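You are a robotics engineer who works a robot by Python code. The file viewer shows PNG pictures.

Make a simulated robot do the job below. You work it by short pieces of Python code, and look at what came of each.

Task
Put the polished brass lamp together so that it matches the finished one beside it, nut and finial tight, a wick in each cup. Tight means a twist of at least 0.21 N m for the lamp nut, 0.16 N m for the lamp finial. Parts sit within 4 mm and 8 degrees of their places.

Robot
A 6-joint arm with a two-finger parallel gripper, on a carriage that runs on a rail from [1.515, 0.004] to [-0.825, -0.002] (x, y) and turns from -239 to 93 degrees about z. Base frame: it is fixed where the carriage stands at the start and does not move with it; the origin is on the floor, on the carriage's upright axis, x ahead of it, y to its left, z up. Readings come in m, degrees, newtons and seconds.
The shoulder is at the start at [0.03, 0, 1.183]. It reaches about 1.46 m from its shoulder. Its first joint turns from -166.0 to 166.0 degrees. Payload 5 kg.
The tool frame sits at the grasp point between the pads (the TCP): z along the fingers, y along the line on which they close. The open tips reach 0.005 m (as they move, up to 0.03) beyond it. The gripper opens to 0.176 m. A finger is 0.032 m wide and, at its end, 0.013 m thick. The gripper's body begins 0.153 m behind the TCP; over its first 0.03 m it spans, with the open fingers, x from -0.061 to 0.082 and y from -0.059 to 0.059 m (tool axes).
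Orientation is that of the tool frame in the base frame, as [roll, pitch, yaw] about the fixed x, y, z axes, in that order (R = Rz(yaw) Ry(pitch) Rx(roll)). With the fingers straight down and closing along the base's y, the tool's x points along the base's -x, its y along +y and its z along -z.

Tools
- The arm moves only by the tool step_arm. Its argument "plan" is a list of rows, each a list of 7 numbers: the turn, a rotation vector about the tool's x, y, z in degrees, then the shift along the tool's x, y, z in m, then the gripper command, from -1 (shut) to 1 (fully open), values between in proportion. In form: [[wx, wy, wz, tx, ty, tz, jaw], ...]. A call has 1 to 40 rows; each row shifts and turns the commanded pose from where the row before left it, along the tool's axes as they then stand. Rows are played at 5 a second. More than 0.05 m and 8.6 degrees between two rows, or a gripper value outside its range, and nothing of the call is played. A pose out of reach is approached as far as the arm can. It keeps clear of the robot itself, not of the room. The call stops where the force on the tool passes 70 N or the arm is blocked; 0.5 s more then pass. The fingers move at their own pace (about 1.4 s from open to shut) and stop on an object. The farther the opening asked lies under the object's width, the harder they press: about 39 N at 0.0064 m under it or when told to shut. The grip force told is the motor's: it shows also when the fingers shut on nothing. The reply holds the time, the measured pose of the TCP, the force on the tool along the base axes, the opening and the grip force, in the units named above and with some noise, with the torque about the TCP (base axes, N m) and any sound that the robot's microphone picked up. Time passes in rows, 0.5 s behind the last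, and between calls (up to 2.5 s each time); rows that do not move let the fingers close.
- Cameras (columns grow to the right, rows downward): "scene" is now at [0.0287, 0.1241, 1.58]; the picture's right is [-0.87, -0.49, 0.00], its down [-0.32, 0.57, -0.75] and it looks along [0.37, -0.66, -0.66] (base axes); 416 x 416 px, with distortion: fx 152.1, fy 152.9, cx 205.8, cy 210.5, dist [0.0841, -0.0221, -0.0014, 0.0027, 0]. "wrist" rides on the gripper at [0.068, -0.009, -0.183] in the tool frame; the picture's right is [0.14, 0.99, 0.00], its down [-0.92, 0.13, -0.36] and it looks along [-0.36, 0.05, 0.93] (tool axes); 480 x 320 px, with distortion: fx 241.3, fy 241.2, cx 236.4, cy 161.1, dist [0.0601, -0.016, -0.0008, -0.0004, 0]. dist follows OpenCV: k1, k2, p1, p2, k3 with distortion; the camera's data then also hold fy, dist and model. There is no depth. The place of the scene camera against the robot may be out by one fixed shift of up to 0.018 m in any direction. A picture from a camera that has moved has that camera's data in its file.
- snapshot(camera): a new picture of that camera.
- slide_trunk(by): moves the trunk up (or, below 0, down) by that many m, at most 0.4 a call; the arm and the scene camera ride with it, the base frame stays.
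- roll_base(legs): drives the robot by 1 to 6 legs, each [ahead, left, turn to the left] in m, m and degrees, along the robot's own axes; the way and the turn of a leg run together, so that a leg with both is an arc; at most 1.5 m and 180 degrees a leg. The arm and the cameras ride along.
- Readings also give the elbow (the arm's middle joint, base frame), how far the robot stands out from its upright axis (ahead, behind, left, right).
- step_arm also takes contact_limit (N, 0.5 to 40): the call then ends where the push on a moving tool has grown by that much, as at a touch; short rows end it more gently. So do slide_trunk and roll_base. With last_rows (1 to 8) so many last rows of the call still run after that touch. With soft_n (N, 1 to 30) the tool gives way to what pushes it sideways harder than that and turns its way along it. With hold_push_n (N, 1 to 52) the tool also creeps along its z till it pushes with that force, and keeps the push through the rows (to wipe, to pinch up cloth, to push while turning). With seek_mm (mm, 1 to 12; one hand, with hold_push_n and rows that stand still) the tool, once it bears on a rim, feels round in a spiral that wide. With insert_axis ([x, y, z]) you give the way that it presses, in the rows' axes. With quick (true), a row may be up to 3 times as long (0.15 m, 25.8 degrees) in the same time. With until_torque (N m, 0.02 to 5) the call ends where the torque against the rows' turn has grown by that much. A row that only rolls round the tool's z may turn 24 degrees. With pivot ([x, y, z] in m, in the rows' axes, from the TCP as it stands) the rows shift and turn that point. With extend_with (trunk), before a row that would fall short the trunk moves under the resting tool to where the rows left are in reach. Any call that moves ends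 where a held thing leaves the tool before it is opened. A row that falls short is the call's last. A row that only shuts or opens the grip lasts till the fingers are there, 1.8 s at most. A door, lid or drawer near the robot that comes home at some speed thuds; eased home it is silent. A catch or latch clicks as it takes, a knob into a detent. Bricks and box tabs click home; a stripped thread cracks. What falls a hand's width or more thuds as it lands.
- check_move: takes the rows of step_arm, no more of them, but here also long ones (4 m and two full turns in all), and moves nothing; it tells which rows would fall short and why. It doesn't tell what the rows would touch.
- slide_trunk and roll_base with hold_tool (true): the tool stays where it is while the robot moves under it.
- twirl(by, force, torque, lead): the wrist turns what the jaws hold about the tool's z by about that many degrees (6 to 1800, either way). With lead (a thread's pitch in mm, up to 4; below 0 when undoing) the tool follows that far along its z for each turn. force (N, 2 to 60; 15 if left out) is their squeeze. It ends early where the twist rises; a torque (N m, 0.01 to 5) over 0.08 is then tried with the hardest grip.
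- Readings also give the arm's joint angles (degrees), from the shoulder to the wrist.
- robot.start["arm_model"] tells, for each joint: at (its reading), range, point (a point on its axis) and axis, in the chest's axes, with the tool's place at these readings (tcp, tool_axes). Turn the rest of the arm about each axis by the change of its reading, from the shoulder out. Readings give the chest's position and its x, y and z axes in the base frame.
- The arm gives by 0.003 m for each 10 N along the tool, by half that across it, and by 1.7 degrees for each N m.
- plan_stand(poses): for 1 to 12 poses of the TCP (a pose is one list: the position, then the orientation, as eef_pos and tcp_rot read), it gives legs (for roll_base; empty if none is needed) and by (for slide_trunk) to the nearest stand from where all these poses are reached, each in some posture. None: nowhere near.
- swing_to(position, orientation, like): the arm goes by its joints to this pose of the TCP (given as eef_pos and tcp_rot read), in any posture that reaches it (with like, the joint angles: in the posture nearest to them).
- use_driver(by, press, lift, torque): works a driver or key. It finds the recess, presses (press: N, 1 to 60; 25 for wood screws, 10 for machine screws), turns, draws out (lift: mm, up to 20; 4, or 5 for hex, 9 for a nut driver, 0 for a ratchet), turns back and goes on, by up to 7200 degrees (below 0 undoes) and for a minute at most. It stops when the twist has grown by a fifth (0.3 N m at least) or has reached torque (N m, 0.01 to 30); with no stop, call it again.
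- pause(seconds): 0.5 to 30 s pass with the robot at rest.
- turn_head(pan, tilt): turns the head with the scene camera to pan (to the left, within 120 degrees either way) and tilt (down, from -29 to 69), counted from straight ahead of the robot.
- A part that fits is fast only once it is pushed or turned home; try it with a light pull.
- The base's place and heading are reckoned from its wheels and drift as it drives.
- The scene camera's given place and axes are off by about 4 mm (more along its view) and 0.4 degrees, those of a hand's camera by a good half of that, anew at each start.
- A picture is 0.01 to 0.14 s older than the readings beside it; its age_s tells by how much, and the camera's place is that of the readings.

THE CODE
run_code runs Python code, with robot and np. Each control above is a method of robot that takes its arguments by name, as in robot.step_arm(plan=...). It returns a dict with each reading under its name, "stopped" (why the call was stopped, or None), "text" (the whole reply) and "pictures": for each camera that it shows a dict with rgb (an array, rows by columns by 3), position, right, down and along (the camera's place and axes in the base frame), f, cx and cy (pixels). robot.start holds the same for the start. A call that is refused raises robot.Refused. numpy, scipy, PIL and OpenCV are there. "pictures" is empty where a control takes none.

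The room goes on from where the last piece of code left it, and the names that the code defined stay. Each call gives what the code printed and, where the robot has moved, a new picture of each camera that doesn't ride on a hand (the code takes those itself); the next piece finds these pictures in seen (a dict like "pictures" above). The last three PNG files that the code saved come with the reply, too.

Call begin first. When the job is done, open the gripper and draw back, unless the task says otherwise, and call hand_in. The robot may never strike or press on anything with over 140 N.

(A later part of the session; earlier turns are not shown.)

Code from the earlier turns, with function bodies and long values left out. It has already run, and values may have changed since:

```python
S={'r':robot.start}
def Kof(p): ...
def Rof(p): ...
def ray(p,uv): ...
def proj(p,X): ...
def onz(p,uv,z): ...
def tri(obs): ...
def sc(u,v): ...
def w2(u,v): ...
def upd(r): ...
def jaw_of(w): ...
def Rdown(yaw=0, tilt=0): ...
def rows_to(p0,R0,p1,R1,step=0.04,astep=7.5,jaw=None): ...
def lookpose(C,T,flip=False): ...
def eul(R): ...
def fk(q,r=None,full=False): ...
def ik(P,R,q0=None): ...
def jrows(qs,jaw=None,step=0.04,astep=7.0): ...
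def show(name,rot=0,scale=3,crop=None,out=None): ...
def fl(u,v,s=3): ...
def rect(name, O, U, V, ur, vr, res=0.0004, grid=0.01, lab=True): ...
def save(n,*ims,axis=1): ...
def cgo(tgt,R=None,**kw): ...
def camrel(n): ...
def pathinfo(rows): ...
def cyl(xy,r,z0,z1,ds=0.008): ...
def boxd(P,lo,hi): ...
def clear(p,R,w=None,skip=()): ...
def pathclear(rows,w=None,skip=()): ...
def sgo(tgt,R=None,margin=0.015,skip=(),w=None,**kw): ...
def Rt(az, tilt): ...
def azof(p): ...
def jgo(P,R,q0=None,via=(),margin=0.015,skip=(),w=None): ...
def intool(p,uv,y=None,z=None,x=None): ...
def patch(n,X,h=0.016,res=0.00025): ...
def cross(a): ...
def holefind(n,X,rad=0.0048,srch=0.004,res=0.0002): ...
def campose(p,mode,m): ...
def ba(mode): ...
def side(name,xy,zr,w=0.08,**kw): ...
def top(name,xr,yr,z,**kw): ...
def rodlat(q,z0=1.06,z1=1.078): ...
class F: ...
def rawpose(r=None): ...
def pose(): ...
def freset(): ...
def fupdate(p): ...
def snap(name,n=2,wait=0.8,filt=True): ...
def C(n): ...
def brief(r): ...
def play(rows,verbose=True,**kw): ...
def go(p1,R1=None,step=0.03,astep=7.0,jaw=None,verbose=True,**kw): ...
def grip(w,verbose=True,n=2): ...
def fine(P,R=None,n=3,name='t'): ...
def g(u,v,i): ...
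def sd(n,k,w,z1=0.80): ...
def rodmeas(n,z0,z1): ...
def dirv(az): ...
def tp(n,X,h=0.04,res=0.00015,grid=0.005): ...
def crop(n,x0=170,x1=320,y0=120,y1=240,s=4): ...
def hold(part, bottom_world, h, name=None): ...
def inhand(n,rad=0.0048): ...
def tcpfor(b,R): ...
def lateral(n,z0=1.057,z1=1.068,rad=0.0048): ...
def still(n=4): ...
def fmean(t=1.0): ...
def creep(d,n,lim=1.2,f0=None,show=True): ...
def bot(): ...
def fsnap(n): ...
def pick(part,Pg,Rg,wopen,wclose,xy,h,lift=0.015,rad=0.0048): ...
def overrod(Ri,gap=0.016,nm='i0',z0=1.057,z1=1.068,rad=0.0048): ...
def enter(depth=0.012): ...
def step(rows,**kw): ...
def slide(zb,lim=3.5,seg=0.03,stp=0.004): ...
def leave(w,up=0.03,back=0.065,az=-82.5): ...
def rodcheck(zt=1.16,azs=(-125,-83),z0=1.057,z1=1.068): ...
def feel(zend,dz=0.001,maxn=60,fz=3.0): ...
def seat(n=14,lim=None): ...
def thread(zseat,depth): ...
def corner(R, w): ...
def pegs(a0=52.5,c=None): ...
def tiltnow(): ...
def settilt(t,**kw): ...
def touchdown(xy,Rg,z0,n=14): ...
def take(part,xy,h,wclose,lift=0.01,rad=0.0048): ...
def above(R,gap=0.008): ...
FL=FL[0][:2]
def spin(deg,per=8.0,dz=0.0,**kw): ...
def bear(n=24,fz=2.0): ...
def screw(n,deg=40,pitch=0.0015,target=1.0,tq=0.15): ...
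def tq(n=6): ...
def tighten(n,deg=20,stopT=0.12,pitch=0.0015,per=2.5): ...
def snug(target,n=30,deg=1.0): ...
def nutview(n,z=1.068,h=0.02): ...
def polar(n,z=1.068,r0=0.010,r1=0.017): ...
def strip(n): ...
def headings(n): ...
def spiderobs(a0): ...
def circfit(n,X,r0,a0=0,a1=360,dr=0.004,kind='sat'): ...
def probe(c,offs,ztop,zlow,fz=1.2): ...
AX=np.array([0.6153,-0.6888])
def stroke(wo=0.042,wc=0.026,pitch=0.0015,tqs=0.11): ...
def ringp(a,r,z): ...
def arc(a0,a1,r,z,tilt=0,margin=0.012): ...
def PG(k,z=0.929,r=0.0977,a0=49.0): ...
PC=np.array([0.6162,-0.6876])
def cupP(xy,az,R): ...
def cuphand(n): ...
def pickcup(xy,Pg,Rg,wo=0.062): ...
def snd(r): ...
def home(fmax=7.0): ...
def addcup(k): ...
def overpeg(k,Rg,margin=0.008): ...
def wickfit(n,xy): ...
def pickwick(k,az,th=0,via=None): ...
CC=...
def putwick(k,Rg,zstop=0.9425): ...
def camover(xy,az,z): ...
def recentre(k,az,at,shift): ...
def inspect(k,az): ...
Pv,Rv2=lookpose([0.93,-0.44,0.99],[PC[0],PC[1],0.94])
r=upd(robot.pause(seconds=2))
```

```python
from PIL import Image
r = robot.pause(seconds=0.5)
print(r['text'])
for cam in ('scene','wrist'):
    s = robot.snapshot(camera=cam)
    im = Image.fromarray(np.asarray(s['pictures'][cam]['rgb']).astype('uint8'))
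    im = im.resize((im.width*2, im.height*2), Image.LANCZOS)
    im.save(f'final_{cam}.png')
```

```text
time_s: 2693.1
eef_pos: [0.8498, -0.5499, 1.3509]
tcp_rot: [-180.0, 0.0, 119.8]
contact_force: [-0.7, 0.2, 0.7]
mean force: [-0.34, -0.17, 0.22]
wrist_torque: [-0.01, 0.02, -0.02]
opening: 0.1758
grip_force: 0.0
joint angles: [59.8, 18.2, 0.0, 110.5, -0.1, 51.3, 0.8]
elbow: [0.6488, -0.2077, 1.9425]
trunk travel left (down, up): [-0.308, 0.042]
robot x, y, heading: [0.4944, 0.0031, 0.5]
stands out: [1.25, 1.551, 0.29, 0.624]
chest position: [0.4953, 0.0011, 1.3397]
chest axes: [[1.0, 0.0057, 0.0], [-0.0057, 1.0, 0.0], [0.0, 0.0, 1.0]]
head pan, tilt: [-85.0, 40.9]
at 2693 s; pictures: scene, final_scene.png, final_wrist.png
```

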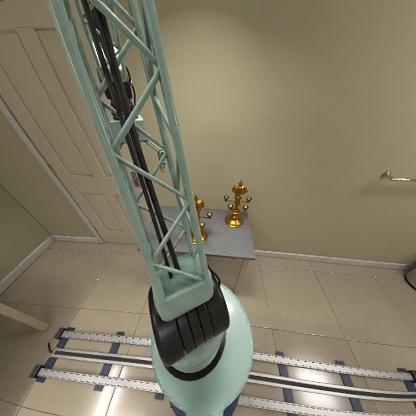

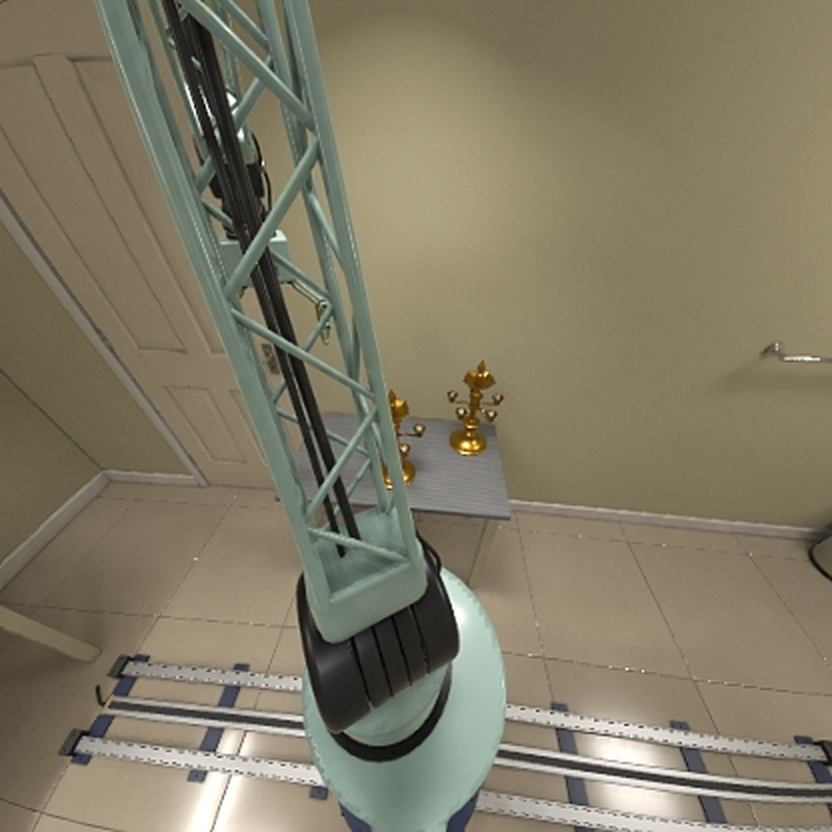

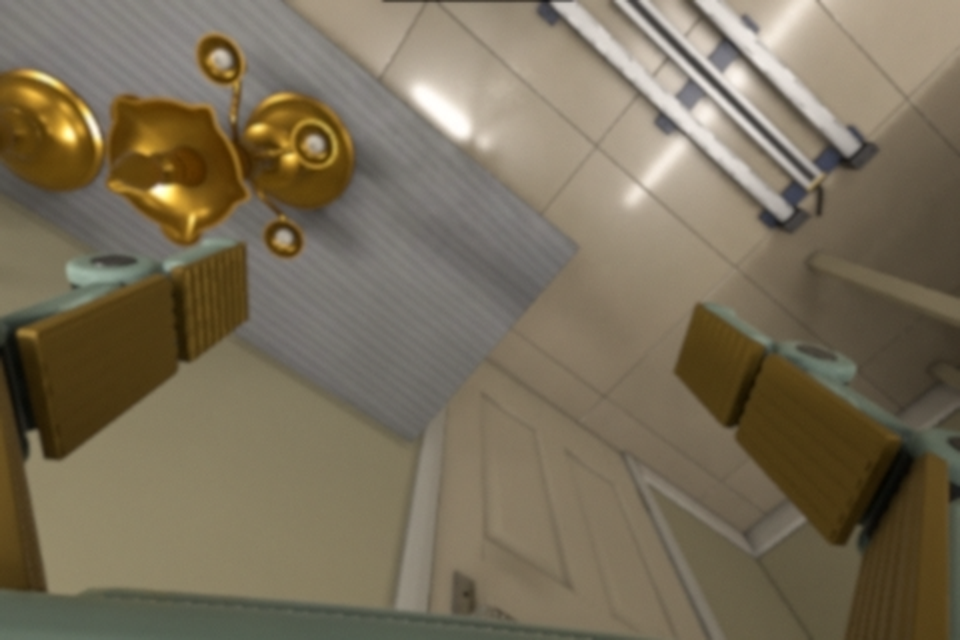

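Request:
hand_in()

```text
Handed in.
```

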